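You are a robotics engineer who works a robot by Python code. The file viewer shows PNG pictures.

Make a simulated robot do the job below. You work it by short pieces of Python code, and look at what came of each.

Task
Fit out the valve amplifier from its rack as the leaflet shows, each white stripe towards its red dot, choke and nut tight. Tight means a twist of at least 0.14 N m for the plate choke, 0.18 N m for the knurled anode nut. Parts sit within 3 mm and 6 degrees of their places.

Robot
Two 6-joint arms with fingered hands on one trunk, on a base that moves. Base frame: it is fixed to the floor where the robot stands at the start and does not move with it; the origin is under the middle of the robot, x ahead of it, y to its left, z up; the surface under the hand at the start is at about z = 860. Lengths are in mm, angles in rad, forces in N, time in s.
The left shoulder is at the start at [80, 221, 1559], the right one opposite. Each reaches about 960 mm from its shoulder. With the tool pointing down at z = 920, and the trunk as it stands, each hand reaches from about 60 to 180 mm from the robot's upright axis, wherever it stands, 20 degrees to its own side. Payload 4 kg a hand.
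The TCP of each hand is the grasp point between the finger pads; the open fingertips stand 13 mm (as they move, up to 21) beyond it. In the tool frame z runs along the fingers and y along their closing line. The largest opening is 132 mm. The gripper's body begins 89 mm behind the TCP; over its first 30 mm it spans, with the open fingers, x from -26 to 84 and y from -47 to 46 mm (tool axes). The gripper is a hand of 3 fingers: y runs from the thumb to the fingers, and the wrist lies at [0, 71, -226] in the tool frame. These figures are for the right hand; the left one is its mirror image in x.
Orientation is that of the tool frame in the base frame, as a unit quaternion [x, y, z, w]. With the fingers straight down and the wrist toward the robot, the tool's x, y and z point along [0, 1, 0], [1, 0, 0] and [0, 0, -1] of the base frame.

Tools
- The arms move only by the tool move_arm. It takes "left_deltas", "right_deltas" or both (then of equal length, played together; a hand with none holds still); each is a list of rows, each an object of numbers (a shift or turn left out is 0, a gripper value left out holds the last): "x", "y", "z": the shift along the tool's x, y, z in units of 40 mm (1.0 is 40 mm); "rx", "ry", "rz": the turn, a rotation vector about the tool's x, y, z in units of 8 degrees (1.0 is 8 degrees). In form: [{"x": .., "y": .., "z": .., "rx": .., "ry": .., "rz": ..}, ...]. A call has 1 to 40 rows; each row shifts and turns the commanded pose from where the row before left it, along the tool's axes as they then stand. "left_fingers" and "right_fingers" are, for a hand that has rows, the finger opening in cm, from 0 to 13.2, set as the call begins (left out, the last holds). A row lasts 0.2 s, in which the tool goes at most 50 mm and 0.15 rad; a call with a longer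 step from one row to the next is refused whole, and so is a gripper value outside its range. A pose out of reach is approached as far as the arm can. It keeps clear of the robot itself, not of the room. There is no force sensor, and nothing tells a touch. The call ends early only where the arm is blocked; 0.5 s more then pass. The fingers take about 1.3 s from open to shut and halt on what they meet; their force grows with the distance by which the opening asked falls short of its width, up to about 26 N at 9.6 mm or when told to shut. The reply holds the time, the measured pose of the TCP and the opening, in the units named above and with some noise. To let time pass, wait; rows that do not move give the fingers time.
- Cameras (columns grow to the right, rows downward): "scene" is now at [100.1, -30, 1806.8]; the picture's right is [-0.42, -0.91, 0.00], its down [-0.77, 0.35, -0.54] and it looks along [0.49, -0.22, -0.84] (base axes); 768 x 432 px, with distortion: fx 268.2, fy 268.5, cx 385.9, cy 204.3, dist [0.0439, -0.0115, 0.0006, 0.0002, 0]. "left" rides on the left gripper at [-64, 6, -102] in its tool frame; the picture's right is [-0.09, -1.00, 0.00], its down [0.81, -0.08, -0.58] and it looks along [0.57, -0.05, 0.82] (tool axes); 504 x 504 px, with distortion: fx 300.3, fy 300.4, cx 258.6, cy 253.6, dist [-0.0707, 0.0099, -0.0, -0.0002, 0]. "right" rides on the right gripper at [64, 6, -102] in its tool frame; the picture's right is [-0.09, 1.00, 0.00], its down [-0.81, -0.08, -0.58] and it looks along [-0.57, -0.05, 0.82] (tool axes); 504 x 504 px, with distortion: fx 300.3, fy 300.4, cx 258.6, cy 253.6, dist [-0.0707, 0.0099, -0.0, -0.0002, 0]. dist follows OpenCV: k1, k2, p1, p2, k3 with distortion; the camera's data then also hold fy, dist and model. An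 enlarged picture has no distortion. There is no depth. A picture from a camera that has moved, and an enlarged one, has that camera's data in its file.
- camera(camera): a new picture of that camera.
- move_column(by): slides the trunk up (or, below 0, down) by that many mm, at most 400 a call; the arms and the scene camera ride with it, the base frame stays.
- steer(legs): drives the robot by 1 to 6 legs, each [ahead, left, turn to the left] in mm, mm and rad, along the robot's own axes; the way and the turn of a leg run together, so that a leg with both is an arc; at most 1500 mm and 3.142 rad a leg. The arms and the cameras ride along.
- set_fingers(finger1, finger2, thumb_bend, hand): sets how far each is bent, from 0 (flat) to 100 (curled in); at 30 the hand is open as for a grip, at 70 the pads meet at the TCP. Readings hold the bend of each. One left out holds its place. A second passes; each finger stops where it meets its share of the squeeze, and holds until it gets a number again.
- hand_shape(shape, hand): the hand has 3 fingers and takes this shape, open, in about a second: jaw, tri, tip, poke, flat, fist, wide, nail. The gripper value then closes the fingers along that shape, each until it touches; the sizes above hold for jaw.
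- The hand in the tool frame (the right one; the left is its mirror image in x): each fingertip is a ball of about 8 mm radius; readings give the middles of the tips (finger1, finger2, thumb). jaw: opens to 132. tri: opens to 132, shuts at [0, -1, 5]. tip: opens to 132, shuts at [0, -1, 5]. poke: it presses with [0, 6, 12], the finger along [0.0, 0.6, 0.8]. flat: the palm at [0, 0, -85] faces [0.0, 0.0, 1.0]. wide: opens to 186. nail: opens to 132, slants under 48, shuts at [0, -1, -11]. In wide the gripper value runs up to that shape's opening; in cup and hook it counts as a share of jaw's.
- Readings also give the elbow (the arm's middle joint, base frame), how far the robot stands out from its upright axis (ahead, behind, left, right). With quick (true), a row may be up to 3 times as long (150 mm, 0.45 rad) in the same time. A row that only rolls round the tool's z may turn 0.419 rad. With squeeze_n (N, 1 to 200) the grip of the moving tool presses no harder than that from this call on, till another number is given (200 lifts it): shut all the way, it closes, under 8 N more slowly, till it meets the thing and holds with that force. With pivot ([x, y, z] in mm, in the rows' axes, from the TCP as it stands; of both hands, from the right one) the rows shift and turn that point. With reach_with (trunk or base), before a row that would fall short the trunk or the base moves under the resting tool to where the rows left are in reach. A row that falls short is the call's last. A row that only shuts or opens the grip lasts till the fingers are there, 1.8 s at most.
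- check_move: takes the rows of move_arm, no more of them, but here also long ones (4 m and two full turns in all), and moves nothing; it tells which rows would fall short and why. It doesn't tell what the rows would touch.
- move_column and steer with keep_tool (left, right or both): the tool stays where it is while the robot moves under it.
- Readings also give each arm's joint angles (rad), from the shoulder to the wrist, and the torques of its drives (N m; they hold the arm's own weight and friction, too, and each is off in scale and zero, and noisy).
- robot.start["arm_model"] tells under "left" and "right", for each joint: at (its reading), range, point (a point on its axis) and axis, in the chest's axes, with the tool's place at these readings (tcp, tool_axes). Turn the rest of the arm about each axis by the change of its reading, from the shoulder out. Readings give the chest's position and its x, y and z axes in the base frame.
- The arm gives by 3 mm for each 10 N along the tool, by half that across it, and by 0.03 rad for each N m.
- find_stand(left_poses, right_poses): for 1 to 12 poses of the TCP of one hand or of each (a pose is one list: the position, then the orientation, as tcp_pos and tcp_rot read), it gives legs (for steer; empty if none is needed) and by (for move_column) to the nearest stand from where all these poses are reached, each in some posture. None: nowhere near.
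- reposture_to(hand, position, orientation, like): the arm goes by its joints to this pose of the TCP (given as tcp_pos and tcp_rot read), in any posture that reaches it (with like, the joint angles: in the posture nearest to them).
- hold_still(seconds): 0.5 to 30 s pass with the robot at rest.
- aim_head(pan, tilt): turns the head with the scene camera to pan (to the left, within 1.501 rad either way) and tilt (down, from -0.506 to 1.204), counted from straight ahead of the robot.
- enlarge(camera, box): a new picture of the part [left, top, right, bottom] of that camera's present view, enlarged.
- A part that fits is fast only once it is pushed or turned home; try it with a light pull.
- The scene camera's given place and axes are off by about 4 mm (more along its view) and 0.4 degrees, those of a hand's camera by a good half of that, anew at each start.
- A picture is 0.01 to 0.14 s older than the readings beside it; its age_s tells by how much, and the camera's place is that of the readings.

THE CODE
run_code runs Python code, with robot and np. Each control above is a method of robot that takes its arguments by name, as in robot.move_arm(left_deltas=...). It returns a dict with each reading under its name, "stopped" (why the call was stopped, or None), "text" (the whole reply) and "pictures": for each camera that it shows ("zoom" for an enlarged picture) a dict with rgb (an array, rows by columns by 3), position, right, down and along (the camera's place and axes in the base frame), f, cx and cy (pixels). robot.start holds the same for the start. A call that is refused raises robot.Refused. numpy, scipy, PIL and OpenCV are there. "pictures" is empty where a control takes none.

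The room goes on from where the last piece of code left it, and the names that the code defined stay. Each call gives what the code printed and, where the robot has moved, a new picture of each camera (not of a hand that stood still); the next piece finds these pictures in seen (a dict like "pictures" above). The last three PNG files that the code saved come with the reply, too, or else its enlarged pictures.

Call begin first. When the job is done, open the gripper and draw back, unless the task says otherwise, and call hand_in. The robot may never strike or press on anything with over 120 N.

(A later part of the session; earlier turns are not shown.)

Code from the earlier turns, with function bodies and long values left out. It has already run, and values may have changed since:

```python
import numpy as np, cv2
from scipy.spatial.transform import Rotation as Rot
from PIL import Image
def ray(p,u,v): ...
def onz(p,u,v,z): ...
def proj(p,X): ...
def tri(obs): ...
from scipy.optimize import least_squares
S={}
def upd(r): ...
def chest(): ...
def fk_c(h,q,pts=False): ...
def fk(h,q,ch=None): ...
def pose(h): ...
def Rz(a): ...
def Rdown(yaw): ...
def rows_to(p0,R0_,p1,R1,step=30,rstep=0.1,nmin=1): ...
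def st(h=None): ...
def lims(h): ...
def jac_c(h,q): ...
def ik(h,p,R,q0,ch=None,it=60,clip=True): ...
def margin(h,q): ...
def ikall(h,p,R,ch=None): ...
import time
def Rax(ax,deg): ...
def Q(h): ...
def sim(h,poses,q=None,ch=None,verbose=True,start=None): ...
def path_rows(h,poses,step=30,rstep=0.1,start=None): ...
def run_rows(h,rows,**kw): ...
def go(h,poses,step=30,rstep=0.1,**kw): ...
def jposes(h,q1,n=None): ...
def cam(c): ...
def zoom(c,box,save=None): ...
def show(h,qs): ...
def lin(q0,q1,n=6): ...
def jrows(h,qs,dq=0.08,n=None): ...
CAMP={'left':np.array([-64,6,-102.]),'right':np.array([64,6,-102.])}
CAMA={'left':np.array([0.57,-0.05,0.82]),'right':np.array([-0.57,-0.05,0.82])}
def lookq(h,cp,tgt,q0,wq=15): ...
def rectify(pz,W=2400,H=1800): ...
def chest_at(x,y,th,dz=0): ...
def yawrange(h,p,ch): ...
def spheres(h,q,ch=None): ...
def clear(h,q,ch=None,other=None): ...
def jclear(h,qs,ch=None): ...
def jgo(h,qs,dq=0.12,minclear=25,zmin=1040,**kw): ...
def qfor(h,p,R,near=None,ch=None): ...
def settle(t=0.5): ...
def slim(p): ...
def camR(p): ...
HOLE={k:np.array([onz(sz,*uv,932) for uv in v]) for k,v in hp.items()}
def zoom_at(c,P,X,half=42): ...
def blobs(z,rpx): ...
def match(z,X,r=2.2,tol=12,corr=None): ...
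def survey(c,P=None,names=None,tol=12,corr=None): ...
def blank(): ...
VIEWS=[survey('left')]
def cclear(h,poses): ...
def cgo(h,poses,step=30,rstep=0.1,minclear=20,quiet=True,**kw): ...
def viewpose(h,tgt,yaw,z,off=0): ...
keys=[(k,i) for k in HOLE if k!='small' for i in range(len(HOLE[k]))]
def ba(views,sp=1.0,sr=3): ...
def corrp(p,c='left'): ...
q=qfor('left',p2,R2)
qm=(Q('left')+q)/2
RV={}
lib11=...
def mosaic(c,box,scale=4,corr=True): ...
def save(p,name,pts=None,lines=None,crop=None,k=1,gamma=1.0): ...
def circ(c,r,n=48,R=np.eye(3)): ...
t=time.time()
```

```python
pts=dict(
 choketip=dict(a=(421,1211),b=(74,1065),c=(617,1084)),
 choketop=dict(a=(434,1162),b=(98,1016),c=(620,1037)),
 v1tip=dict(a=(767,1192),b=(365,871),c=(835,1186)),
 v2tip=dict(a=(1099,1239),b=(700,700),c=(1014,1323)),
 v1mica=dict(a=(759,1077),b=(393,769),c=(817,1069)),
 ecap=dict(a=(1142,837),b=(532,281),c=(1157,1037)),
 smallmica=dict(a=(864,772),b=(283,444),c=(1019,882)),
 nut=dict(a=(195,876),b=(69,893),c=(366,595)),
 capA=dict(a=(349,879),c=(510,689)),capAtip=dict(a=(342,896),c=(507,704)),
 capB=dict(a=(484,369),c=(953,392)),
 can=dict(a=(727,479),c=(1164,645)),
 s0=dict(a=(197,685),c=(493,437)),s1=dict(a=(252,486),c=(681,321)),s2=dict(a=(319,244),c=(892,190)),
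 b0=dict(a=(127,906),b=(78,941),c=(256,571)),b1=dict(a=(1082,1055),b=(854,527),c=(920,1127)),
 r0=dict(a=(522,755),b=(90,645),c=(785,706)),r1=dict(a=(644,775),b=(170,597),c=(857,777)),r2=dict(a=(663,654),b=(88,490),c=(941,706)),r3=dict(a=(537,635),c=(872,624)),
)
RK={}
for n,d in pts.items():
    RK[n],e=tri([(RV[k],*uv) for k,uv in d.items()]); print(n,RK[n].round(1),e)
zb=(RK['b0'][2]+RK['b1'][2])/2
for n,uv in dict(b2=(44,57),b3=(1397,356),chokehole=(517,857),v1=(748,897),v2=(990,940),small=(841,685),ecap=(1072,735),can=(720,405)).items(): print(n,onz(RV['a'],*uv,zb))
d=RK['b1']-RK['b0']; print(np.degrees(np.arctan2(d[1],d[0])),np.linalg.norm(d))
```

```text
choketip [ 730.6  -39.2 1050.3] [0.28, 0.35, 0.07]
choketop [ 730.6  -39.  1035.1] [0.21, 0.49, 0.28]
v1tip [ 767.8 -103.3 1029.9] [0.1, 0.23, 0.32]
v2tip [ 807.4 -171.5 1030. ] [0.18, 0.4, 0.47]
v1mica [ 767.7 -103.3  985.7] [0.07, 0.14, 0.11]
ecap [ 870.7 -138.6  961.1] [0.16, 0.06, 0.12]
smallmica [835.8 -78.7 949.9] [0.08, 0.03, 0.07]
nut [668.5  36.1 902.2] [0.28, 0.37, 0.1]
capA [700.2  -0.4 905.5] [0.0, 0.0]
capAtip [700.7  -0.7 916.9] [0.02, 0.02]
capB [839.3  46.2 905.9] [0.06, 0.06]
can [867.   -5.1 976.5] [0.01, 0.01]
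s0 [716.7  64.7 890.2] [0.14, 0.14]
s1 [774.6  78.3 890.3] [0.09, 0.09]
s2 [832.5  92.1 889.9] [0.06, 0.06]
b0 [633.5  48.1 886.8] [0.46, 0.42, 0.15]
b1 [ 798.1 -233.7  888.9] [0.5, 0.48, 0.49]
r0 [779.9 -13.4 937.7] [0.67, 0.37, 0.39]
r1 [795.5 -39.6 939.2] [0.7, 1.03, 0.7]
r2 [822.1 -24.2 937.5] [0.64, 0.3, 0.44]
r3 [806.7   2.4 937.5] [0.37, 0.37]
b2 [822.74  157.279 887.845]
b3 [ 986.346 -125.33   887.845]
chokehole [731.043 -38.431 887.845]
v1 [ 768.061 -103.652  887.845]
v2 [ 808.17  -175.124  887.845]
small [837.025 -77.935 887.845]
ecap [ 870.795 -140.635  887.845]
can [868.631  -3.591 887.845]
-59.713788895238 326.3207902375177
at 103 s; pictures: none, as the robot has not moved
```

```python
c1=HOLE['v1'].mean(0); c2=HOLE['v2'].mean(0); STUD=(c1+c2)/2
U=(HOLE['coil'][2]-HOLE['cap'].mean(0)); U[2]=0; U/=np.linalg.norm(U); Vv=np.array([-U[1],U[0],0]); print(U,Vv,np.degrees(np.arctan2(U[1],U[0])),np.degrees(np.arctan2((c2-c1)[1],(c2-c1)[0])))
RA=np.array([U,Vv,[0,0,1]]).T; OA=np.array([STUD[0],STUD[1],0])
def A(u,v,z): return OA+RA@np.array([u,v,z],float)
def toA(X): return (np.array(X)-OA)@RA
for k in HOLE: print(k,toA(HOLE[k]).round(2).tolist())
def obs_q(cp,tgt,seeds=None):
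    out=[]
    for s_ in seeds or [[0.2,-0.3,0,1.6,w4,w5,w6] for w4,w5,w6 in ((0,-1,0),(0,-1,1.6),(0,-1,-1.6),(0,1,0),(0,1,1.6),(0,1,-1.6),(1.5,-1,0),(-1.5,-1,0),(1.5,-1,-1.5),(-1.5,-1,1.5))]:
        q=lookq('right',np.array(cp),tgt,s_,wq=4); out.append(q); show('right',[q])
    return out
o=obs_q(A(0,-270,1020),A(0,-20,945))
```

```text
[-0.723 -0.691  0.   ] [ 0.691 -0.723  0.   ] -136.30007536294676 -136.2851966438894
v1 [[-64.71, 5.72, 937.27], [-53.87, 5.72, 937.28], [-65.11, -5.76, 937.24], [-53.45, -5.74, 937.24]]
v2 [[53.85, 5.75, 937.38], [64.71, 5.75, 937.37], [53.46, -5.72, 937.33], [65.12, -5.72, 937.34]]
cap [[-171.05, -103.23, 936.84], [-170.61, -114.65, 937.36]]
relay [[-105.68, -102.0, 937.21], [-112.6, -114.85, 937.22], [-98.77, -114.83, 937.23]]
coil [[21.82, -108.95, 937.19], [73.16, -108.93, 937.23], [96.87, -108.94, 937.22]]
small [[-39.06, -95.96, 932.0], [-30.1, -103.01, 932.0], [-33.66, -113.7, 932.0], [-45.51, -113.32, 932.0], [-47.06, -100.79, 932.0]]
cam [  62. -378. 1020.] res [ 0.2  0.1 -0.1 -0.   0.   0. ]
[-0.17 -0.68  0.    2.13 -0.23 -1.04 -0.82] tcp [ 143. -459.  981.] fing [ 194. -429. 1026.] thumb [  99. -491.  930.] elbow [-232. -159. 1244.] wrist [  17. -383. 1167.]
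cam [  61. -380. 1019.] res [-0.5 -0.5 -0.5  0.   0.   0.1]
[-0.46 -0.65  0.    2.13  2.56  1.21  2.51] tcp [ 141. -460.  980.] fing [ 197. -418. 1006.] thumb [  92. -506.  946.] elbow [-258. -212. 1239.] wrist [  47. -356. 1170.]
cam [  61. -379. 1020.] res [-0.1 -0.1 -0.1 -0.   0.   0. ]
[ 0.25 -0.66  0.    2.05  0.33 -1.04 -1.22] tcp [ 144. -458.  983.] fing [ 182. -450. 1047.] thumb [ 116. -468.  914.] elbow [-161. -114. 1240.] wrist [ -26. -414. 1141.]
cam [  62. -378. 1020.] res [ 0.3  0.4  0.1 -0.1 -0.   0. ]
[-0.52 -0.43  0.    1.09 -0.08  1.3   1.65] tcp [ 141. -464.  991.] fing [  86. -510.  973.] thumb [ 203. -426. 1012.] elbow [-193. -251. 1203.] wrist [ -27. -318.  910.]
cam [  62. -379. 1020.] res [ 0.1  0.   0.2 -0.   0.  -0. ]
[-0.29 -0.45  0.    1.11 -0.36  1.29  1.76] tcp [ 141. -464.  991.] fing [  86. -512.  979.] thumb [ 203. -423. 1006.] elbow [-184. -223. 1205.] wrist [ -35. -328.  913.]
cam [  61. -379. 1019.] res [-0.1  0.1 -0.5 -0.   0.   0.1]
[ 0.14 -0.67  0.    2.08  0.19 -1.   -1.12] tcp [ 144. -458.  982.] fing [ 186. -443. 1041.] thumb [ 110. -475.  917.] elbow [-182. -120. 1243.] wrist [ -15. -406. 1150.]
cam [  62. -379. 1021.] res [ 0.1 -0.1  0.4 -0.   0.  -0. ]
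[ 0.49 -0.48  0.    1.24  1.81 -1.49 -1.18] tcp [ 143. -463.  991.] fing [  95. -516. 1007.] thumb [ 199. -415.  978.] elbow [-104. -160. 1209.] wrist [ -66. -367.  936.]
cam [  61. -379. 1020.] res [-0.  -0.  -0.2 -0.   0.   0. ]
[-0.58 -0.63  0.    2.12 -0.7  -1.32 -0.59] tcp [ 141. -460.  980.] fing [ 197. -414.  997.] thumb [  91. -510.  955.] elbow [-260. -237. 1234.] wrist [  61. -342. 1169.]
cam [  62. -379. 1020.] res [ 0.3  0.1  0.  -0.   0.   0. ]
[ 0.56 -0.48  0.    1.27  1.71 -1.51 -1.2 ] tcp [ 144. -462.  991.] fing [  97. -516. 1012.] thumb [ 198. -414.  972.] elbow [ -95. -158. 1209.] wrist [ -70. -373.  942.]
cam [  61. -381. 1020.] res [-0.3 -1.   0.   0.   0.1  0. ]
[-0.88 -0.4   0.    1.07 -2.76 -1.43 -1.58] tcp [ 140. -466.  990.] fing [  86. -505.  956.] thumb [ 199. -436. 1026.] elbow [-189. -294. 1199.] wrist [  -5. -299.  908.]
at 103 s; pictures: none, as the robot has not moved
```

```python
lib12=r'''
def obs_pose(tgt,head,dist,z,roll=0):
    # right camera at heading `head` from target, hand above the camera, fingers spread horizontally
    tgt=np.array(tgt,float); c=np.r_[tgt[:2]+dist*np.array([np.cos(np.radians(head)),np.sin(np.radians(head))]),z]
    al=(tgt-c)/np.linalg.norm(tgt-c); dn=np.array([0,0,1.]); dn=dn-al*(dn@al); dn/=np.linalg.norm(dn); rt=np.cross(dn,al)
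    Rc=np.array([rt,dn,al]).T@Rz(roll)
    R=Rc@RCT['right'].T
    return c-R@CAMP['right'],R
def orth(M):
    u,s,v=np.linalg.svd(M); return u@v
RCT={'right':orth(np.array([[-0.09,1,0],[-0.81,-0.08,-0.58],[-0.57,-0.05,0.82]]).T),'left':orth(np.array([[-0.09,-1,0],[0.81,-0.08,-0.58],[0.57,-0.05,0.82]]).T)}
'''
open('lib12.py','w').write(lib12); exec(lib12)
for tg,hd in ((A(0,0,945),180),(A(0,0,945),140),(A(0,0,945),226),(A(-170,-110,945),180),(A(-170,-110,945),150),(A(60,-110,945),180),(A(60,-110,945),226),(A(0,0,1090),180),(A(0,0,1090),150)):
    p,R=obs_pose(tg,hd,330,tg[2]+85); q=qfor('right',p,R)
    print(toA(tg).round(),hd,end=' ')
    if q is None: print(None)
    else: show('right',[q])
```

```text
[  0.   0. 945.] 180 [ 0.86 -0.46  0.    2.    0.88 -1.    2.85] tcp [  33. -574.  994.] fing [  31. -501.  986.] thumb [  41. -649.  995.] elbow [ -54. -168. 1206.] wrist [-118. -503. 1161.]
[  0.   0. 945.] 140 [-1.03 -0.78  0.    2.15 -0.98 -1.57 -0.46] tcp [  83. -436.  994.] fing [ 129. -378.  986.] thumb [  42. -499.  995.] elbow [-312. -328. 1265.] wrist [  13. -285. 1161.]
[  0.   0. 945.] 226 [ 0.63  0.31  0.    1.21  1.   -1.45  2.47] tcp [  99. -729.  994.] fing [  45. -679.  986.] thumb [ 158. -775.  995.] elbow [ -72. -448. 1215.] wrist [ -57. -788. 1161.]
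[-170. -110.  945.] 180 [-0.   -0.99  0.    2.18  0.09 -0.2  -2.37] tcp [  80. -377.  994.] fing [  78. -304.  986.] thumb [  88. -452.  995.] elbow [-262.  -69. 1321.] wrist [ -71. -306. 1161.]
[-170. -110.  945.] 150 None
[  60. -110.  945.] 180 [ 1.43 -0.4   0.    1.97  0.99 -1.47  2.51] tcp [ -86. -536.  994.] fing [ -88. -463.  986.] thumb [ -78. -611.  995.] elbow [  -3. -216. 1199.] wrist [-237. -465. 1161.]
[  60. -110.  945.] 226 [ 0.89  0.23  0.    1.33  0.99 -1.69  2.36] tcp [ -20. -691.  994.] fing [ -75. -641.  986.] thumb [  39. -737.  995.] elbow [-105. -416. 1203.] wrist [-177. -750. 1161.]
[   0.    0. 1090.] 180 None
[   0.    0. 1090.] 150 None
at 103 s; pictures: none, as the robot has not moved
```

```python
p,R=obs_pose(A(0,0,945),180,330,1030); q=qfor('right',p,R)
qm=[1.0,-0.1,0,2.2,0,-1.5,0.2]; qm2=[1.0,-0.25,0,2.15,0.88,-1.1,2.85]
show('right',lin(Q('right'),qm,3)+lin(qm,qm2,3)+lin(qm2,q,3))
jgo('right',[qm,qm2,q],zmin=950); settle(); st('right')
```

```text
[ 0.7  -0.18  0.    2.45 -0.7  -1.9  -2.27] tcp [-152. -577. 1150.] fing [ -81. -554. 1145.] thumb [-223. -600. 1145.] elbow [ -78. -268. 1184.] wrist [ -85. -553. 1375.]
[ 0.8  -0.15  0.    2.36 -0.46 -1.77 -1.45] tcp [-143. -684. 1152.] fing [ -73. -699. 1170.] thumb [-213. -674. 1126.] elbow [ -76. -278. 1183.] wrist [-113. -572. 1358.]
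[ 0.9  -0.13  0.    2.28 -0.23 -1.63 -0.62] tcp [-184. -758. 1184.] fing [-147. -792. 1238.] thumb [-221. -732. 1124.] elbow [ -77. -287. 1183.] wrist [-145. -585. 1341.]
[ 1.  -0.1  0.   2.2  0.  -1.5  0.2] tcp [-260. -775. 1194.] fing [-279. -794. 1263.] thumb [-245. -765. 1121.] elbow [ -79. -297. 1183.] wrist [-180. -594. 1323.]
[ 1.  -0.1  0.   2.2  0.  -1.5  0.2] tcp [-260. -775. 1194.] fing [-279. -794. 1263.] thumb [-245. -765. 1121.] elbow [ -79. -297. 1183.] wrist [-180. -594. 1323.]
[ 1.   -0.15  0.    2.18  0.29 -1.37  1.08] tcp [-249. -745. 1145.] fing [-311. -727. 1181.] thumb [-192. -770. 1103.] elbow [ -73. -279. 1183.] wrist [-176. -585. 1303.]
[ 1.   -0.2   0.    2.17  0.59 -1.23  1.97] tcp [-164. -708. 1088.] fing [-215. -657. 1071.] thumb [-115. -764. 1095.] elbow [ -67. -261. 1185.] wrist [-173. -574. 1282.]
[ 1.   -0.25  0.    2.15  0.88 -1.1   2.85] tcp [ -37. -686. 1110.] fing [ -36. -617. 1082.] thumb [ -33. -758. 1130.] elbow [ -61. -244. 1187.] wrist [-169. -562. 1262.]
[ 1.   -0.25  0.    2.15  0.88 -1.1   2.85] tcp [ -37. -686. 1110.] fing [ -36. -617. 1082.] thumb [ -33. -758. 1130.] elbow [ -61. -244. 1187.] wrist [-169. -562. 1262.]
[ 0.95 -0.32  0.    2.1   0.88 -1.07  2.85] tcp [ -12. -655. 1069.] fing [ -11. -584. 1047.] thumb [  -6. -728. 1083.] elbow [ -56. -218. 1192.] wrist [-151. -547. 1227.]
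[ 0.91 -0.39  0.    2.05  0.88 -1.03  2.85] tcp [  12. -617. 1030.] fing [  11. -545. 1015.] thumb [  19. -692. 1038.] elbow [ -54. -193. 1198.] wrist [-134. -528. 1193.]
[ 0.86 -0.46  0.    2.    0.88 -1.    2.85] tcp [  33. -574.  994.] fing [  31. -501.  986.] thumb [  41. -649.  995.] elbow [ -54. -168. 1206.] wrist [-118. -503. 1161.]
clear {'leaf': 528, 'wall': 472, 'z': 967, 'arm': 297}
right p [  34.3 -584.3  996.7] y [-0.067  0.995 -0.073] z [ 0.646 -0.013 -0.764] w 131.9 q [0.867, -0.442, 0.0, 2.005, 0.888, -1.005, 2.841]
base [46.4, -99.1, -0.897] chest [46.9, -99.6, 1559.1] t 115.6 stopped None
at 116 s; pictures: scene, right
```

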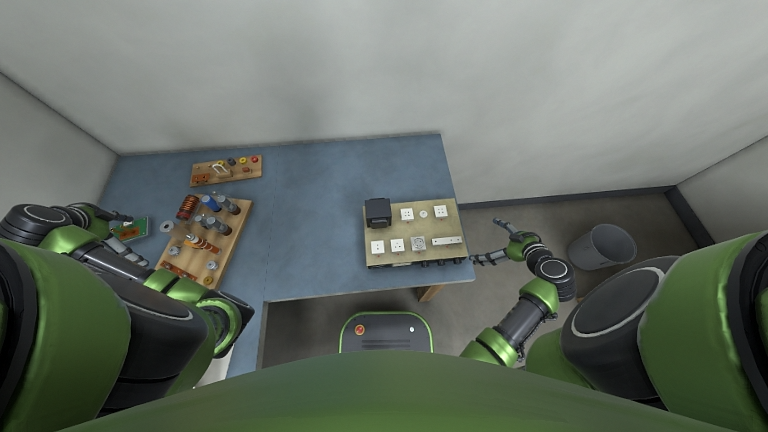

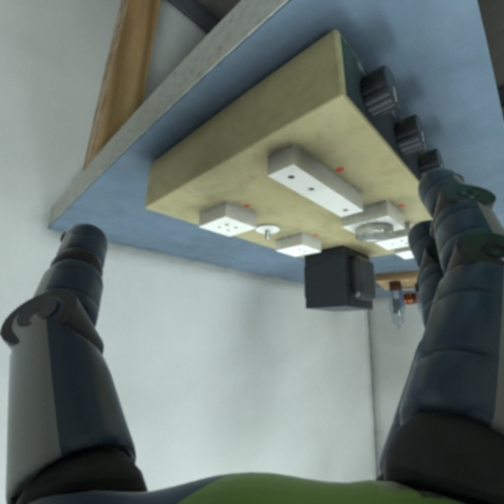

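```python
lib13=r'''
def flip(p):
    q=dict(p); H,W=p['rgb'].shape[:2]; q['rgb']=np.ascontiguousarray(p['rgb'][::-1,::-1]); q['right']=-np.array(p['right']); q['down']=-np.array(p['down']); q['cx']=W-1-p['cx']; q['cy']=H-1-p['cy']; q['flipped']=not p.get('flipped',False); return q
def allholes(): return np.vstack(list(HOLE.values()))
'''
open('lib13.py','w').write(lib13); exec(lib13)
O=flip(mosaic('right',[185,130,420,290],6)); save(O,'a.png',pts=allholes())
```

```text
at 116 s; pictures: a.png
```

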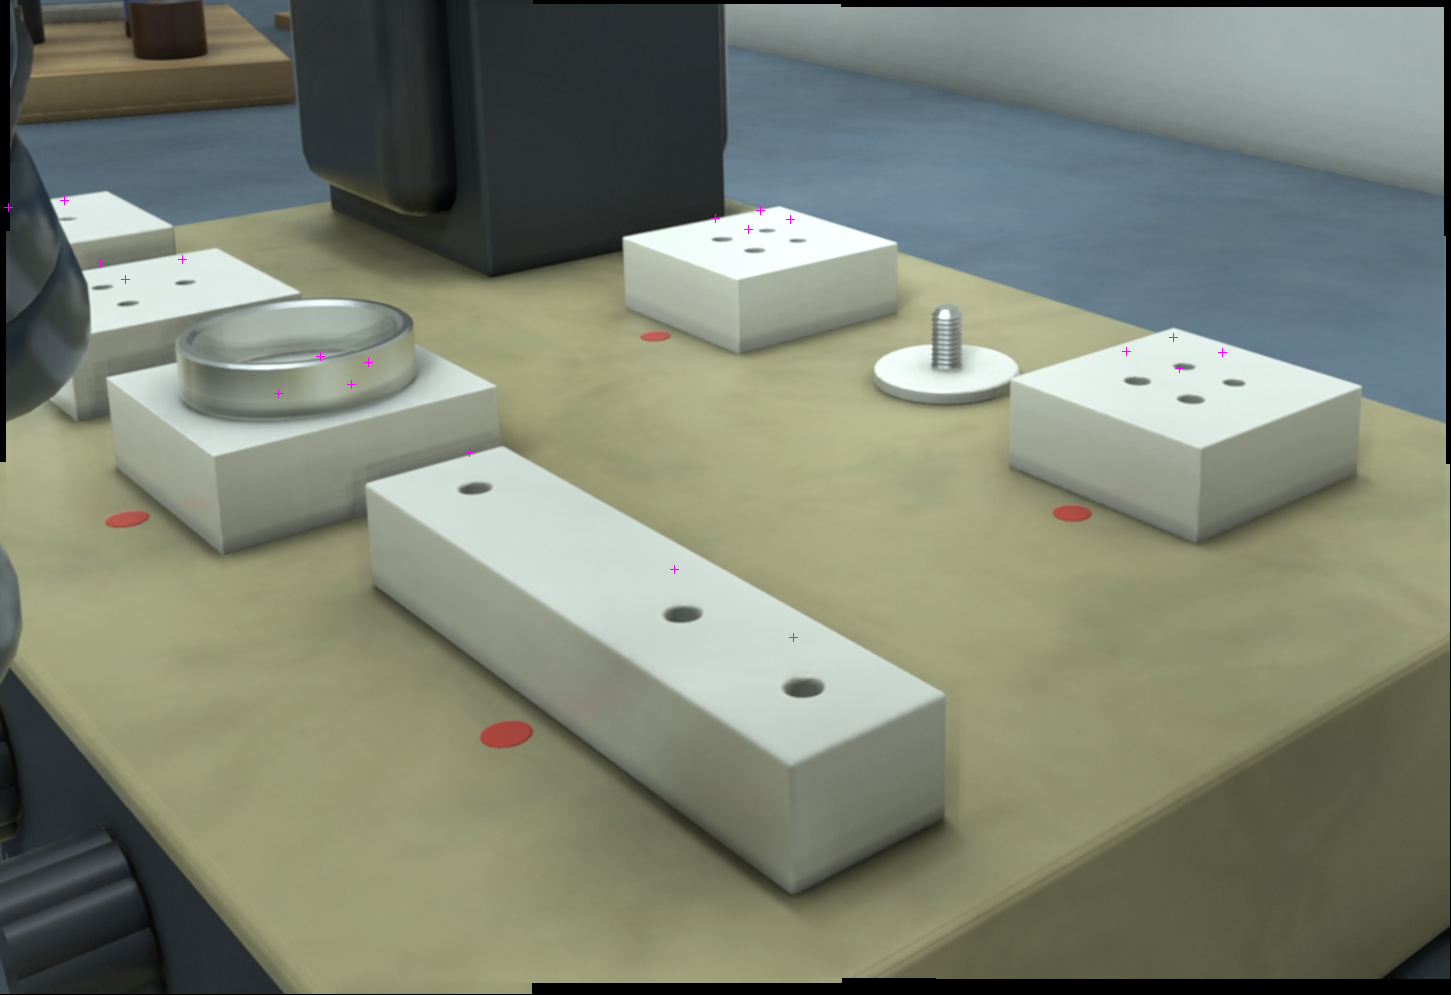

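```python
lib14=r'''
def blobs(z,rpx,ratio=1.0):
    g=cv2.cvtColor(z['rgb'],cv2.COLOR_RGB2GRAY).astype(np.float32); g=cv2.GaussianBlur(g,(0,0),0.6)
    k=int(rpx*3.6*max(ratio,0.5))|1; bg=cv2.morphologyEx(g,cv2.MORPH_CLOSE,cv2.getStructuringElement(cv2.MORPH_ELLIPSE,(k,k)))
    m=((g<bg*0.83)&(bg>80)).astype(np.uint8); out=[]
    cs,_=cv2.findContours(m,cv2.RETR_EXTERNAL,cv2.CHAIN_APPROX_NONE)
    for c in cs:
        if len(c)<12: continue
        h=cv2.convexHull(c); a=cv2.contourArea(h)
        if not (0.25*np.pi*rpx**2*ratio<a<2.6*np.pi*rpx**2*ratio): continue
        e=cv2.fitEllipse(c); rr=min(e[1])/max(e[1])
        if not (0.55*ratio<rr<1.8*ratio) or abs(a/(np.pi*e[1][0]*e[1][1]/4)-1)>0.15 or cv2.contourArea(c)<0.8*a: continue
        M=cv2.moments(h); out.append((M['m10']/M['m00'],M['m01']/M['m00'],max(e[1])+0.5))
    return np.array(out).reshape(-1,3)
def match(z,X,r=2.2,tol=12,corr=None):
    zz=corr(z) if corr else z
    pr=np.atleast_2d(proj(zz,X)); dv=X.mean(0)-z['position']; d=np.linalg.norm(dv); s=z['f']/d
    B=blobs(z,r*s,abs(dv[2])/d); best=None
    for b in B:
        for p in pr:
            t=b[:2]-p
            if np.linalg.norm(t)>tol*s: continue
            dd=np.linalg.norm((pr+t)[:,None]-B[None,:,:2],axis=2); j=dd.argmin(1); ok=dd.min(1)<1.6*s
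            sc_=ok.sum()-0.01*np.linalg.norm(t)/s-0.05*dd.min(1)[ok].mean()/s
            if best is None or sc_>best[0]: best=(sc_,j,ok)
    if best is None or best[2].sum()<min(len(X),max(2,len(X)-1)): return {}
    return {i:B[best[1][i]] for i in range(len(X)) if best[2][i]}
'''
open('lib14.py','w').write(lib14); exec(lib14)
NM=['v1','v2','cap','relay','coil']
RVW=[survey('right',names=NM)]; print(len(RVW[0]['obs']))
for hd,dist,zz,roll in ((180,300,1100,0),(200,300,1060,0),(226,320,1040,0),(226,280,1120,10),(205,260,1160,20),(190,330,1080,-15),(185,330,1030,0)):
    p,R=obs_pose(A(0,-40,937),hd,dist,zz,roll)
    try:
        assert cclear('right',[(p,R)])['z']>955
        cgo('right',[(p,R)]); settle(); v=survey('right',names=NM); RVW.append(v); print(hd,p.round(),len(v['obs']),S['stopped'])
    except AssertionError as e: print('skip',hd,e)
blank()
```

```text
14
skip 180 {'leaf': 527, 'wall': 507, 'z': 991, 'arm': 295, 'err': np.float64(28.1), 'margin': 0.0}
200 [  41. -611. 1009.] 16 None
226 [  77. -694.  997.] 16 None
226 [  93. -676. 1049.] 16 None
skip 205 {'leaf': 622, 'wall': 382, 'z': 1033, 'arm': 312, 'err': np.float64(83.4), 'margin': 0.0}
190 [   2. -585. 1027.] 16 None
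185 [   5. -564.  991.] 16 None
at 127 s; pictures: scene, right, blank.png
```

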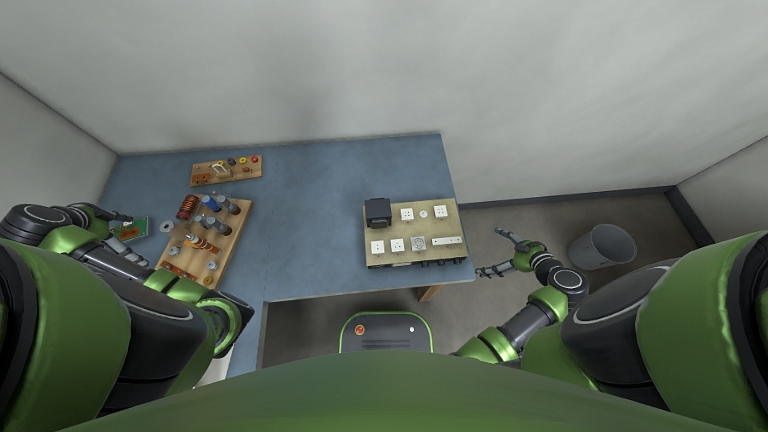

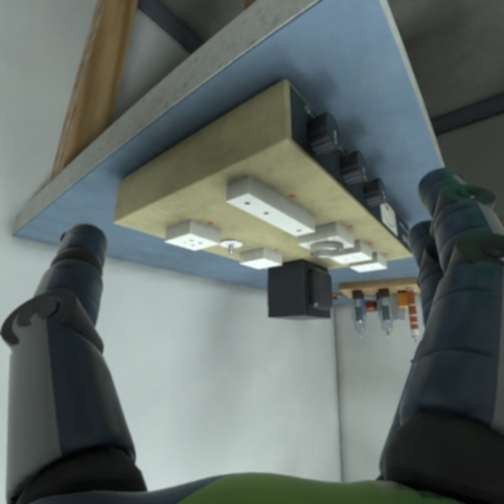

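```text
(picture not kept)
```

```python
cgo('left',[([800,-60,1130],Rdown(125))])
p,R=np.array([300,-600,1130.]),Rdown(40); q=qfor('left',p,R)
qm=(Q('left')+q)/2; qm[3]+=0.2
jgo('left',[qm,q]); 
for yaw,ax,ang,zz,off in ((40,'y',25,1070,0),(40,'y',-20,1090,0),(45,'x',-20,1085,0),(20,'x',20,1090,0),(30,'y',-30,1110,0)):
    R=Rdown(yaw)@Rax(dict(x=[1,0,0],y=[0,1,0])[ax],ang); a=R@CAMA['left']; tg=A(0,-50,937)
    c=tg-a*(260 if ang!=25 else 330); p=c-R@CAMP['left']
    try:
        cc=cclear('left',[(p,R)]); assert cc['z']>1030,cc
        cgo('left',[(p,R)]); settle(); v=survey('left',names=NM); VIEWS.append(v); print(yaw,ax,ang,p.round(),len(v['obs']),S['stopped'])
    except AssertionError as e: print('skip',yaw,ax,ang,e)
blank()
```

```text
clear {'leaf': 102, 'wall': 168, 'z': 1108, 'arm': 214}
skip 40 y 25 {'leaf': 354, 'wall': 169, 'z': 1035, 'arm': 224, 'err': np.float64(59.1), 'margin': 0.02}
40 y -20 [ 245. -565. 1070.] 14 None
skip 45 x -20 {'leaf': 292, 'wall': 292, 'z': 1006, 'arm': 161, 'err': np.float64(0.0), 'margin': 0.6}
skip 20 x 20 {'leaf': 263, 'wall': 257, 'z': 992, 'arm': 168, 'err': np.float64(0.0), 'margin': 0.47}
30 y -30 [ 228. -549. 1075.] 14 None
at 138 s; pictures: scene, left, blank.png
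```

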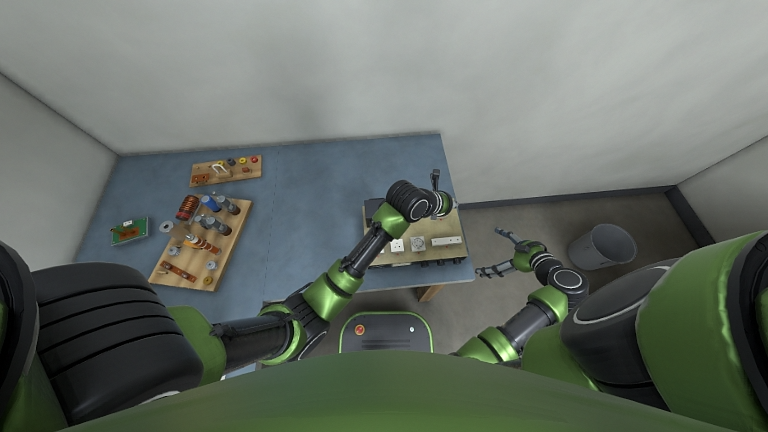

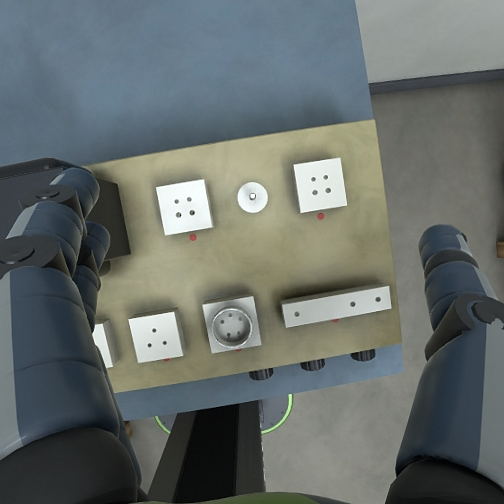

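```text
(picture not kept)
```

```python
AM1=mosaic('left',[120,130,410,380],5,corr=False); AM1v=VIEWS[-1]
for yaw,ax,ang,dist in ((45,'x',-22,320),(20,'x',22,330),(30,'y',15,310)):
    R=Rdown(yaw)@Rax(dict(x=[1,0,0],y=[0,1,0])[ax],ang); a=R@CAMA['left']; tg=A(0,-50,937)
    c=tg-a*dist; p=c-R@CAMP['left']
    try:
        cc=cclear('left',[(p,R)]); assert cc['z']>1030,cc
        cgo('left',[(p,R)]); settle(); v=survey('left',names=NM); VIEWS.append(v); print(yaw,ax,ang,p.round(),len(v['obs']),S['stopped'])
    except AssertionError as e: print('skip',yaw,ax,ang,e)
def ba2(views,sp=0.6,sr=1.2):
    X0=np.array([HOLE[k][i] for k,i in keys]); nX=X0.size
    def f(x,ret=False):
        X=x[12:12+nX].reshape(-1,3); res=[];per=[];ps=[]
        for j,v in enumerate(views):
            o=0 if v['cam']=='left' else 6
            R=v['R']@Rot.from_rotvec(x[o:o+3]/1000).as_matrix(); c=v['pos']+v['R']@x[o+3:o+6]
            e=x[12+nX+6*j:18+nX+6*j]; c=c+e[:3]; R=Rot.from_rotvec(e[3:]/1000).as_matrix()@R; ps.append((c,R))
            idx=[keys.index((o[0],o[1])) for o in v['obs']]; ob=np.array([o[2:4] for o in v['obs']])
            Y=(X[idx]-c)@R; r=(Y[:,:2]/Y[:,2:]-ob)*Y[:,2:]; per.append(r); res.append(r.ravel()/0.05)
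            res.append(np.r_[e[:3]/sp,e[3:]/sr])
        res.append(np.r_[x[3:6]/3,x[:3]/5,x[9:12]/3,x[6:9]/5])
        return (per,ps) if ret else np.concatenate(res)
    x0=np.r_[np.zeros(12),X0.ravel(),np.zeros(6*len(views))]
    r=least_squares(f,x0,loss='soft_l1',f_scale=2.5); return r.x,*f(r.x,True)
AV=VIEWS+RVW
x,per,ps=ba2(AV); nX=3*len(keys)
print(x[:6],x[6:12]); print([round(float(np.abs(r).max()),2) for r in per])
E=x[12+nX:].reshape(-1,6); print(E.round(1))
XH=x[12:12+nX].reshape(-1,3)
for k,X in zip(keys,XH): print(k,X,toA(X))
blank()
```

```text
45 x -22 [ 261. -657. 1089.] 16 None
20 x 22 [ 324. -629. 1089.] 14 None
skip 30 y 15 {'leaf': 364, 'wall': 194, 'z': 1034, 'arm': 207, 'err': np.float64(5.1), 'margin': 0.26}
[ 1.406 -5.564  2.282 -2.307  0.126  3.209] [ 1.947 -0.633  0.315  1.479  2.212  0.281]
[0.06, 0.03, 0.89, 0.03, 0.04, 0.04, 0.08, 0.04, 0.04, 0.05, 0.04, 0.03, 0.02, 0.04, 0.06, 0.03, 0.05, 0.05, 0.03, 0.04, 0.07, 0.13, 0.08, 0.09, 0.09]
[[ 0.1  0.1 -0.7 -0.4  0.8  0.7]
 [ 0.4  0.  -0.1  0.8  0.7  1. ]
 [-0.5  0.1 -0.1  2.4 -1.3 -1.9]
 [-0.5 -0.6  0.  -0.5  0.4  0. ]
 [ 0.3 -0.2  0.6 -1.3  0.2 -1. ]
 [ 0.1  0.2 -0.3  0.3 -0.2 -0.1]
 [-0.5  0.4  0.4  0.   0.2 -0.2]
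 [-0.3 -0.3  1.2  1.4  0.9 -0.1]
 [ 0.3  0.4 -0.3 -1.4 -0.6  1.5]
 [ 0.2  0.6 -0.5  0.5 -0.2  0.7]
 [-0.3 -0.4  2.2 -1.8 -0.1  0.4]
 [-0.2 -0.9 -0.2 -0.   0.5 -0.9]
 [ 0.6  0.5 -0.5 -0.1  0.3 -0.8]
 [ 0.4  0.2 -0.3 -0.  -0.   0.6]
 [-0.3 -0.3 -0.2  0.5 -0.  -0.1]
 [-0.4 -0.7  0.5 -0.7 -0.9  0.7]
 [-0.1  0.8 -0.2  0.4 -0.  -0.4]
 [ 0.6  0.5 -0.6 -0.2 -0.3  0.2]
 [ 0.5  0.2 -0.  -0.2  0.5 -0.9]
 [ 0.5  0.  -1.2 -0.1  0.8 -0. ]
 [ 0.4  0.2  0.7  1.1  0.2 -0.1]
 [-0.6  0.4  0.7 -1.1 -0.6 -0.1]
 [-0.9 -0.4  0.1  0.4 -1.2  1. ]
 [ 0.   0.2  0.5  0.4 -0.4 -1.1]
 [ 0.4 -1.2 -0.7  0.5  0.4  0.2]]
('v1', 0) [ 299.093 -533.43   932.632] [-64.908   6.051 932.632]
('v1', 1) [ 291.165 -540.968  932.647] [-53.969   6.022 932.647]
('v1', 2) [ 291.401 -524.763  932.627] [-65.335  -5.529 932.627]
('v1', 3) [ 282.896 -532.882  932.623] [-53.577  -5.537 932.623]
('v2', 0) [ 212.459 -615.898  932.663] [ 54.7     5.819 932.663]
('v2', 1) [ 204.519 -623.454  932.656] [ 65.661   5.795 932.656]
('v2', 2) [ 204.772 -607.238  932.637] [ 54.275  -5.754 932.637]
('v2', 3) [ 196.251 -615.353  932.636] [ 66.042  -5.774 932.636]
('cap', 0) [ 301.101 -380.022  932.57 ] [-172.347 -103.471  932.57 ]
('cap', 1) [ 292.834 -371.46   932.621] [-172.285 -115.373  932.621]
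('relay', 0) [ 254.172 -426.21   932.697] [-106.508 -102.501  932.697]
('relay', 1) [ 250.288 -412.025  932.713] [-113.5   -115.44   932.713]
('relay', 2) [ 240.198 -421.658  932.724] [ -99.55  -115.447  932.724]
('coil', 0) [ 156.178 -509.788  932.616] [  22.08  -109.78   932.616]
('coil', 1) [ 118.643 -545.5    932.612] [  73.89  -109.893  932.612]
('coil', 2) [ 101.296 -561.989  932.592] [  97.823 -109.957  932.592]
at 143 s; pictures: scene, left, blank.png
```

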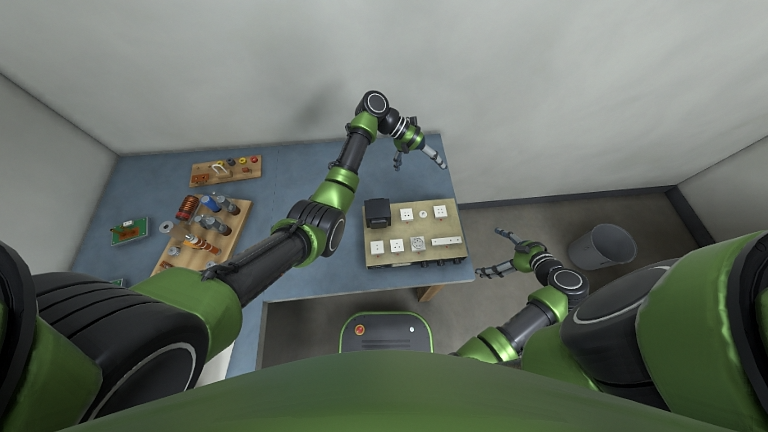

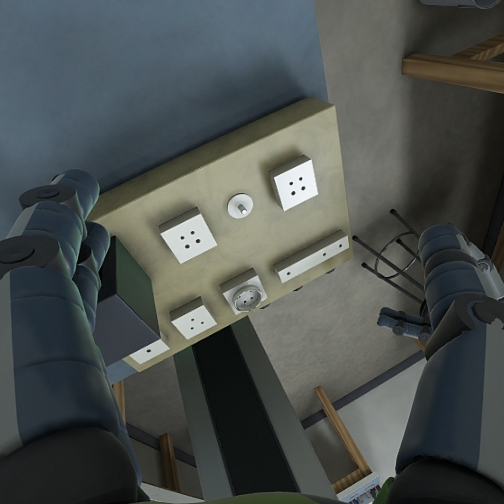

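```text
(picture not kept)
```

```python
CAL={'left':(x[:3].copy(),x[3:6].copy()),'right':(x[6:9].copy(),x[9:12].copy())}
for k,X in zip(keys,XH): HOLE[k[0]][k[1]]=X
c1=HOLE['v1'].mean(0); c2=HOLE['v2'].mean(0); ST=(c1+c2)/2; U=c2-c1;U[2]=0; sc_=120/np.linalg.norm(U); U/=np.linalg.norm(U); Vv=np.array([-U[1],U[0],0])
RA=np.array([U,Vv,[0,0,1]]).T; OA=np.array([ST[0],ST[1],0]); ZS=932.3; print(sc_,OA,np.degrees(np.arctan2(U[1],U[0])))
for k in NM: print(k,(toA(HOLE[k])[:,:2]*sc_).round(2).tolist())
HA=dict(v1=[(-65.5,5.8),(-54.5,5.8),(-65.9,-5.8),(-54.1,-5.8)],v2=[(54.5,5.8),(65.5,5.8),(54.1,-5.8),(65.9,-5.8)],cap=[(-173,-104),(-173,-116)],relay=[(-107,-103),(-114,-116),(-100,-116)],coil=[(22,-110),(74,-110),(98,-110)])
for k in NM: HOLE[k]=np.array([A(u,v,ZS) for u,v in HA[k]])
lib15=r'''
def pnp(v,sp=1.0,sr=2.0):
    rv,dt=CAL[v['cam']]; R0_=v['R']@Rot.from_rotvec(rv/1000).as_matrix(); c0=v['pos']+v['R']@dt
    X=np.array([HOLE[o[0]][o[1]] for o in v['obs']]); ob=np.array([o[2:4] for o in v['obs']])
    def f(e):
        Y=(X-c0-e[:3])@(Rot.from_rotvec(e[3:]/1000).as_matrix()@R0_); return np.r_[((Y[:,:2]/Y[:,2:]-ob)*Y[:,2:]).ravel()/0.06,e[:3]/sp,e[3:]/sr]
    r=least_squares(f,np.zeros(6),loss='soft_l1',f_scale=2); e=r.x
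    return c0+e[:3],Rot.from_rotvec(e[3:]/1000).as_matrix()@R0_,float(np.abs(r.fun[:-6]).max()*0.06),e
def setpose(p,c,R):
    q=dict(p); s=-1 if p.get('flipped') else 1; q['position']=np.array(c); q['right']=s*R[:,0]; q['down']=s*R[:,1]; q['along']=R[:,2]; return q
def ortho(p,u0,u1,v0,v1,z,k=5,fr=None):
    us=np.arange(u0,u1,1/k); vs=np.arange(v1,v0,-1/k); uu,vv=np.meshgrid(us,vs); O_,R_=fr or (OA,RA)
    X=O_+np.c_[uu.ravel(),vv.ravel(),np.full(uu.size,z)]@R_.T; m=proj(p,X).astype(np.float32)
    return cv2.remap(p['rgb'],m[:,0].reshape(uu.shape),m[:,1].reshape(uu.shape),cv2.INTER_CUBIC)
'''
open('lib15.py','w').write(lib15); exec(lib15)
c,R,err,e=pnp(AM1v); print(err,e); AM1=setpose(AM1,c,R)
Image.fromarray(ortho(AM1,-140,140,-170,70,ZS,5)).save('a.png')
c,R,err,e=pnp(RVW[0]); print(err,e); O=setpose(O,c,R)
```

```text
1.0031976036077537 [ 247.819 -574.248    0.   ] -136.41033709105713
v1 [[-65.49, 5.81], [-54.52, 5.8], [-65.9, -5.81], [-54.1, -5.8]]
v2 [[54.5, 5.81], [65.5, 5.8], [54.1, -5.8], [65.9, -5.8]]
cap [[-173.06, -104.27], [-172.98, -116.21]]
relay [[-107.01, -103.17], [-114.0, -116.17], [-100.01, -116.15]]
coil [[22.0, -110.23], [73.98, -110.24], [97.99, -110.26]]
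0.09850933127469183 [-0.242  0.972  0.123 -0.162 -0.59  -0.37 ]
0.07389949491719022 [-0.099 -0.358 -1.369  0.158  0.836  1.009]
at 143 s; pictures: a.png
```

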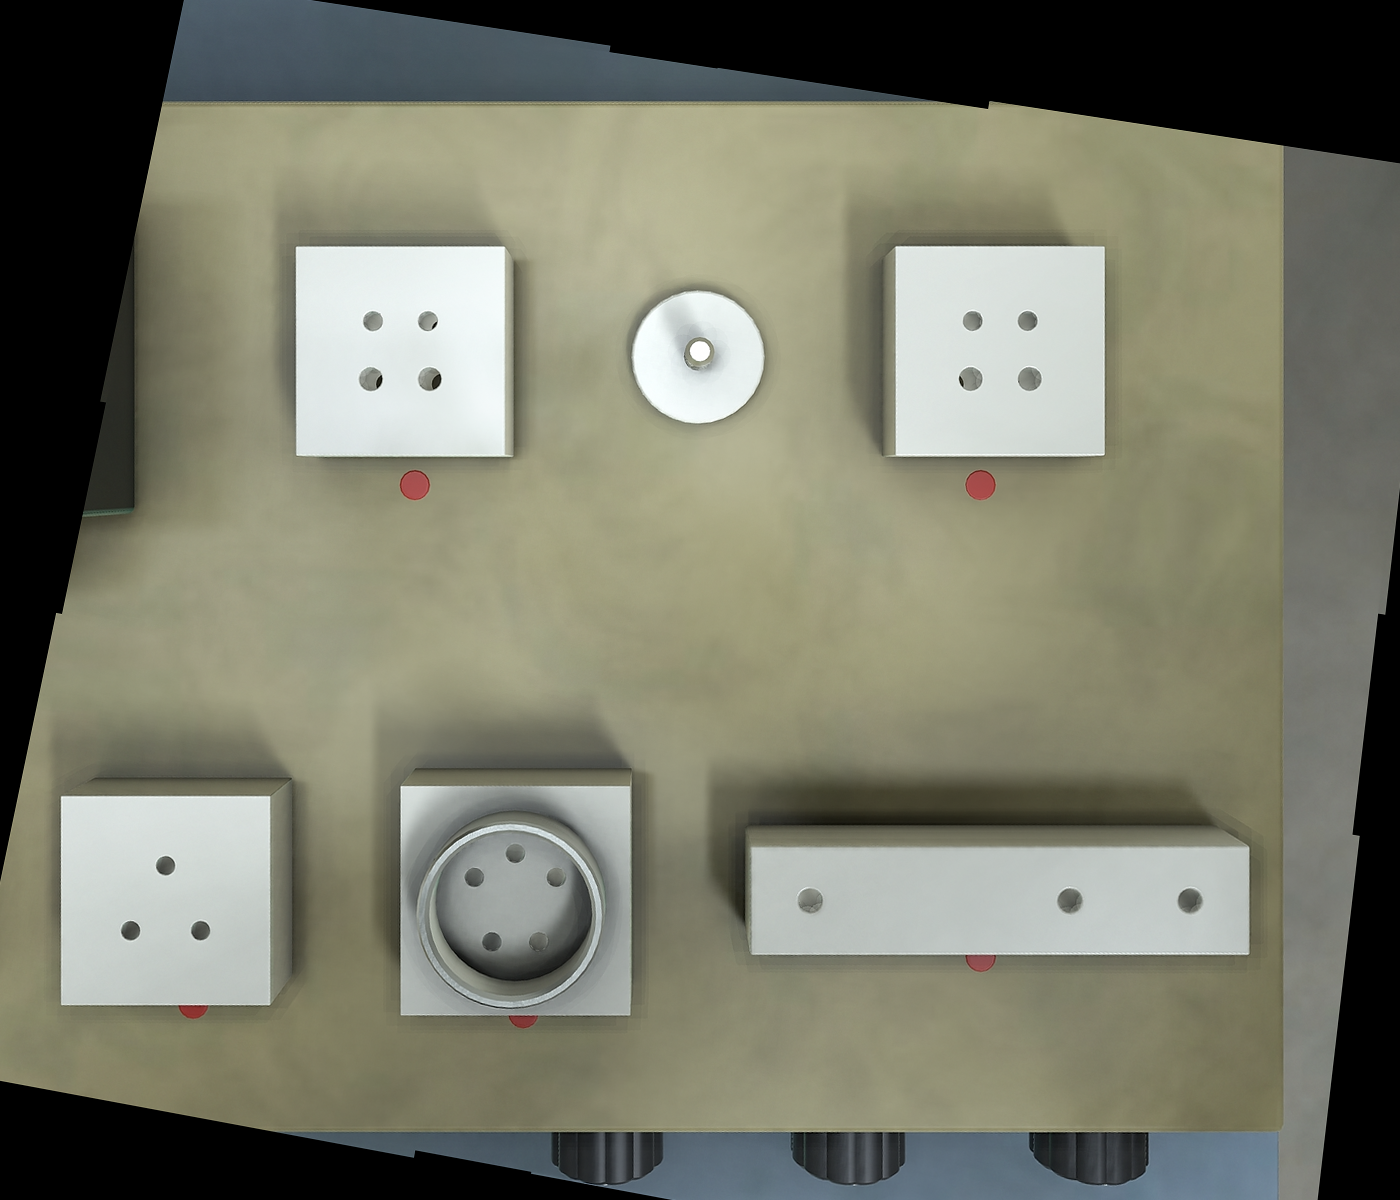

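```python
HOLE['small']=np.array([A(-37+9.5*np.cos(np.radians(a)),-110+9.5*np.sin(np.radians(a)),ZS) for a in (90,30,300,240,150)])
def zat(p,u,v,XY):
    o,d=ray(p,u,v); t=((np.array(XY)[:2]-o[:2])@d[:2])/(d[:2]@d[:2]); X=o+d*t; return X[2],np.cross(np.r_[d[:2],0]/np.linalg.norm(d[:2]),np.r_[(X-XY)[:2],0])[2]
print('stud tip',zat(O,947,307,A(0,0,0)),'stud base',zat(O,947,367,A(0,0,0)),'ring top',zat(O,295,333,A(-37,-110,0)))
print('chassis',zat(O,1198,542,A(81,-21,0)),zat(O,793,893,A(110,-121,0)),'top',zat(O,793,765,A(110,-121,0)))
for uv in ((1072,513),(655,336),(506,734),(127,519)): print(toA(onz(O,*uv,916.3)))
print('trafo corner',toA(onz(O,492,275,916.3)),toA(onz(O,331,210,916.3)))
# rack with new calibration
def uncorr(p,old):
    q=dict(p); R=camR(p)@Rot.from_rotvec(old[0]/1000).as_matrix().T; q['position']=p['position']-R@old[1]; q['right'],q['down'],q['along']=R.T; return q
old=(np.array([1.205,-3.844,0.641]),np.array([-2.435,2.429,1.715]))
for k in 'abc': RV[k]=corrp(uncorr(RV[k],old),'left')
for n,d in pts.items():
    RK[n],e=tri([(RV[k],*uv) for k,uv in d.items()]); print(n,RK[n].round(1),e)
print(np.linalg.norm(RK['s0']-RK['s2']),np.linalg.norm(RK['b0']-RK['b1']))
```

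```text
stud tip (np.float64(931.3395516539009), np.float64(-0.006936298596934483)) stud base (np.float64(919.2145208675132), np.float64(-0.08804115701148235)) ring top (np.float64(940.7541849677551), np.float64(0.09917742050186806))
chassis (np.float64(916.8299732884587), np.float64(-0.19560496336825614)) (np.float64(917.2317733221946), np.float64(-0.10293106285257815)) top (np.float64(932.4199928169141), np.float64(-0.32973886750766557))
[ 59.715 -26.66  916.3  ]
[-60.403 -26.74  916.3  ]
[  59.614 -126.707  916.3  ]
[ -37.364 -138.725  916.3  ]
trafo corner [-122.577  -30.091  916.3  ] [-203.834  -32.118  916.3  ]
choketip [ 730.7  -38.4 1047.1] [0.32, 0.71, 0.4]
choketop [ 730.7  -38.2 1031.8] [0.26, 0.87, 0.62]
v1tip [ 767.8 -102.9 1026.4] [0.1, 0.64, 0.66]
v2tip [ 807.4 -171.6 1026.3] [0.09, 0.81, 0.8]
v1mica [ 767.8 -102.9  982. ] [0.12, 0.58, 0.47]
ecap [ 871.1 -138.7  957.3] [0.2, 0.46, 0.49]
smallmica [836.2 -78.3 946.1] [0.1, 0.49, 0.47]
nut [668.5  37.4 898.4] [0.35, 0.84, 0.5]
capA [699.9   0.6 901.6] [0.17, 0.17]
capAtip [700.5   0.2 913. ] [0.19, 0.19]
capB [839.8  47.  901.8] [0.12, 0.12]
can [867.5  -4.6 972.8] [0.17, 0.17]
s0 [716.6  65.9 886.2] [0.04, 0.04]
s1 [774.9  79.4 886.3] [0.09, 0.09]
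s2 [833.1  93.1 885.8] [0.11, 0.11]
b0 [633.5  49.5 883. ] [0.54, 0.86, 0.49]
b1 [ 798.  -234.1  884.5] [0.38, 0.16, 0.24]
r0 [780.2 -12.6 933.9] [0.79, 0.69, 0.38]
r1 [795.8 -38.9 935.4] [0.58, 0.56, 0.35]
r2 [822.7 -23.6 933.7] [0.52, 0.4, 0.85]
r3 [806.9   3.1 933.6] [0.21, 0.21]
119.62183967201945 327.8160744840835
at 143 s; pictures: none, as the robot has not moved
```

```python
cgo('left',[(A(20,-20,1060),Rdown(70))],left_fingers=2.0); settle(1.0); st('left'); print(S['left_fingertips'],S['left_bend'])
ims=[]
def handview():
    P=cam('right'); uv=proj(P,pose('left')[0]+[0,0,55]); z=flip(corrp(zoom('right',[uv[0]-100,uv[1]-100,uv[0]+100,uv[1]+100]),'right'))
    p,R=pose('left'); save(z,'t.png',lines=[np.array([p+R@[0,y,0] for y in(-50,50)]),np.array([p+R@[0,0,z_] for z_ in (-100,20)])],pts=np.array([p+R@np.array(t) for t in S['left_fingertips']]))
    l=cam('left')['rgb']
    return np.vstack([np.array(Image.open('t.png')),l])
ims.append(handview())
for sh in ('tri','tip'):
    upd(robot.hand_shape(shape=sh,hand='left')); upd(robot.move_arm(left_deltas=[{}],left_fingers=2.0)); settle(1.0); print(sh,S['left_grip_width'],S['left_fingertips'],S['left_bend']); ims.append(handview())
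Image.fromarray(np.hstack(ims)).save('t.png')
```

```text
left p [ 220.9 -573.3 1059.7] y [ 0.343  0.939 -0.009] z [-0.005 -0.007 -1.   ] w 20.5 q [-0.721, 0.291, 0.0, 1.613, 0.208, -1.225, 2.838]
base [46.4, -99.1, -0.897] chest [45.5, -101.9, 1558.9] t 146.7 stopped None
[[-11.4, 16.9, 5.2], [12.0, 16.6, 5.1], [-0.1, -18.8, 4.5]] [64.0, 64.0, 63.0]
Traceback (most recent call last):
  File "code47", line 9, in <module>
    ims.append(handview())
               ~~~~~~~~^^
  File "code47", line 5, in handview
    P=cam('right'); uv=proj(P,pose('left')[0]+[0,0,55]); z=flip(corrp(zoom('right',[uv[0]-100,uv[1]-100,uv[0]+100,uv[1]+100]),'right'))
                                                                      ~~~~^^^^^^^^^^^^^^^^^^^^^^^^^^^^^^^^^^^^^^^^^^^^^^^^^^^
Refused: 525 is not a number from 0 to 504
at 147 s; pictures: scene, left
```

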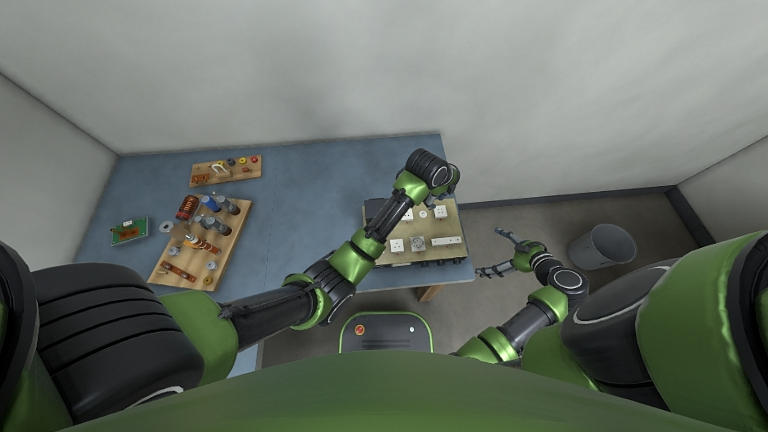

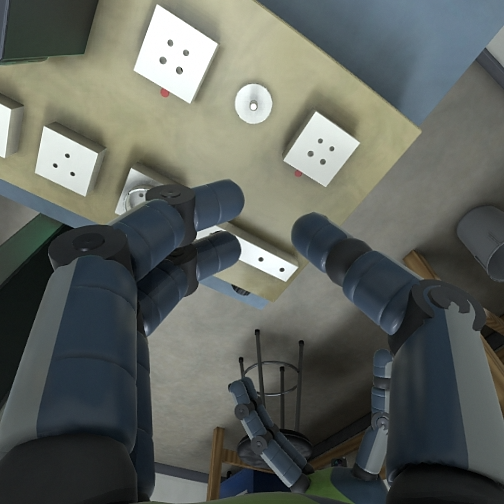

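```python
cgo('left',[(A(30,-20,1020),Rdown(70))]); settle()
ims=[]
def handview():
    P=cam('right'); z=flip(corrp(zoom_at('right',P,pose('left')[0]+[0,0,50],90),'right'))
    p,R=pose('left'); save(z,'t.png',lines=[np.array([p+R@[0,y,0] for y in(-50,50)]),np.array([p+R@[0,0,z_] for z_ in (-100,20)])],pts=np.array([p+R@np.array(t) for t in S['left_fingertips']]))
    l=cam('left')['rgb']
    return np.vstack([np.array(Image.open('t.png')),l])
ims.append(handview())
for sh in ('tri','nail'):
    upd(robot.hand_shape(shape=sh,hand='left')); upd(robot.move_arm(left_deltas=[{}],left_fingers=2.0)); settle(1.0); print(sh,S['left_grip_width'],S['left_fingertips'],S['left_bend']); ims.append(handview())
Image.fromarray(np.hstack(ims)).save('t.png')
```

```text
tri 19.5 [[-12.7, 17.8, 5.1], [11.9, 17.5, 5.3], [-0.7, -19.7, 3.9]] [64.0, 64.0, 64.0]
nail 19.5 [[-12.0, 17.7, -11.0], [12.1, 18.2, -11.2], [-0.2, -19.4, -12.2]] [69.0, 70.0, 49.0]
at 157 s; pictures: scene, left, t.png
```

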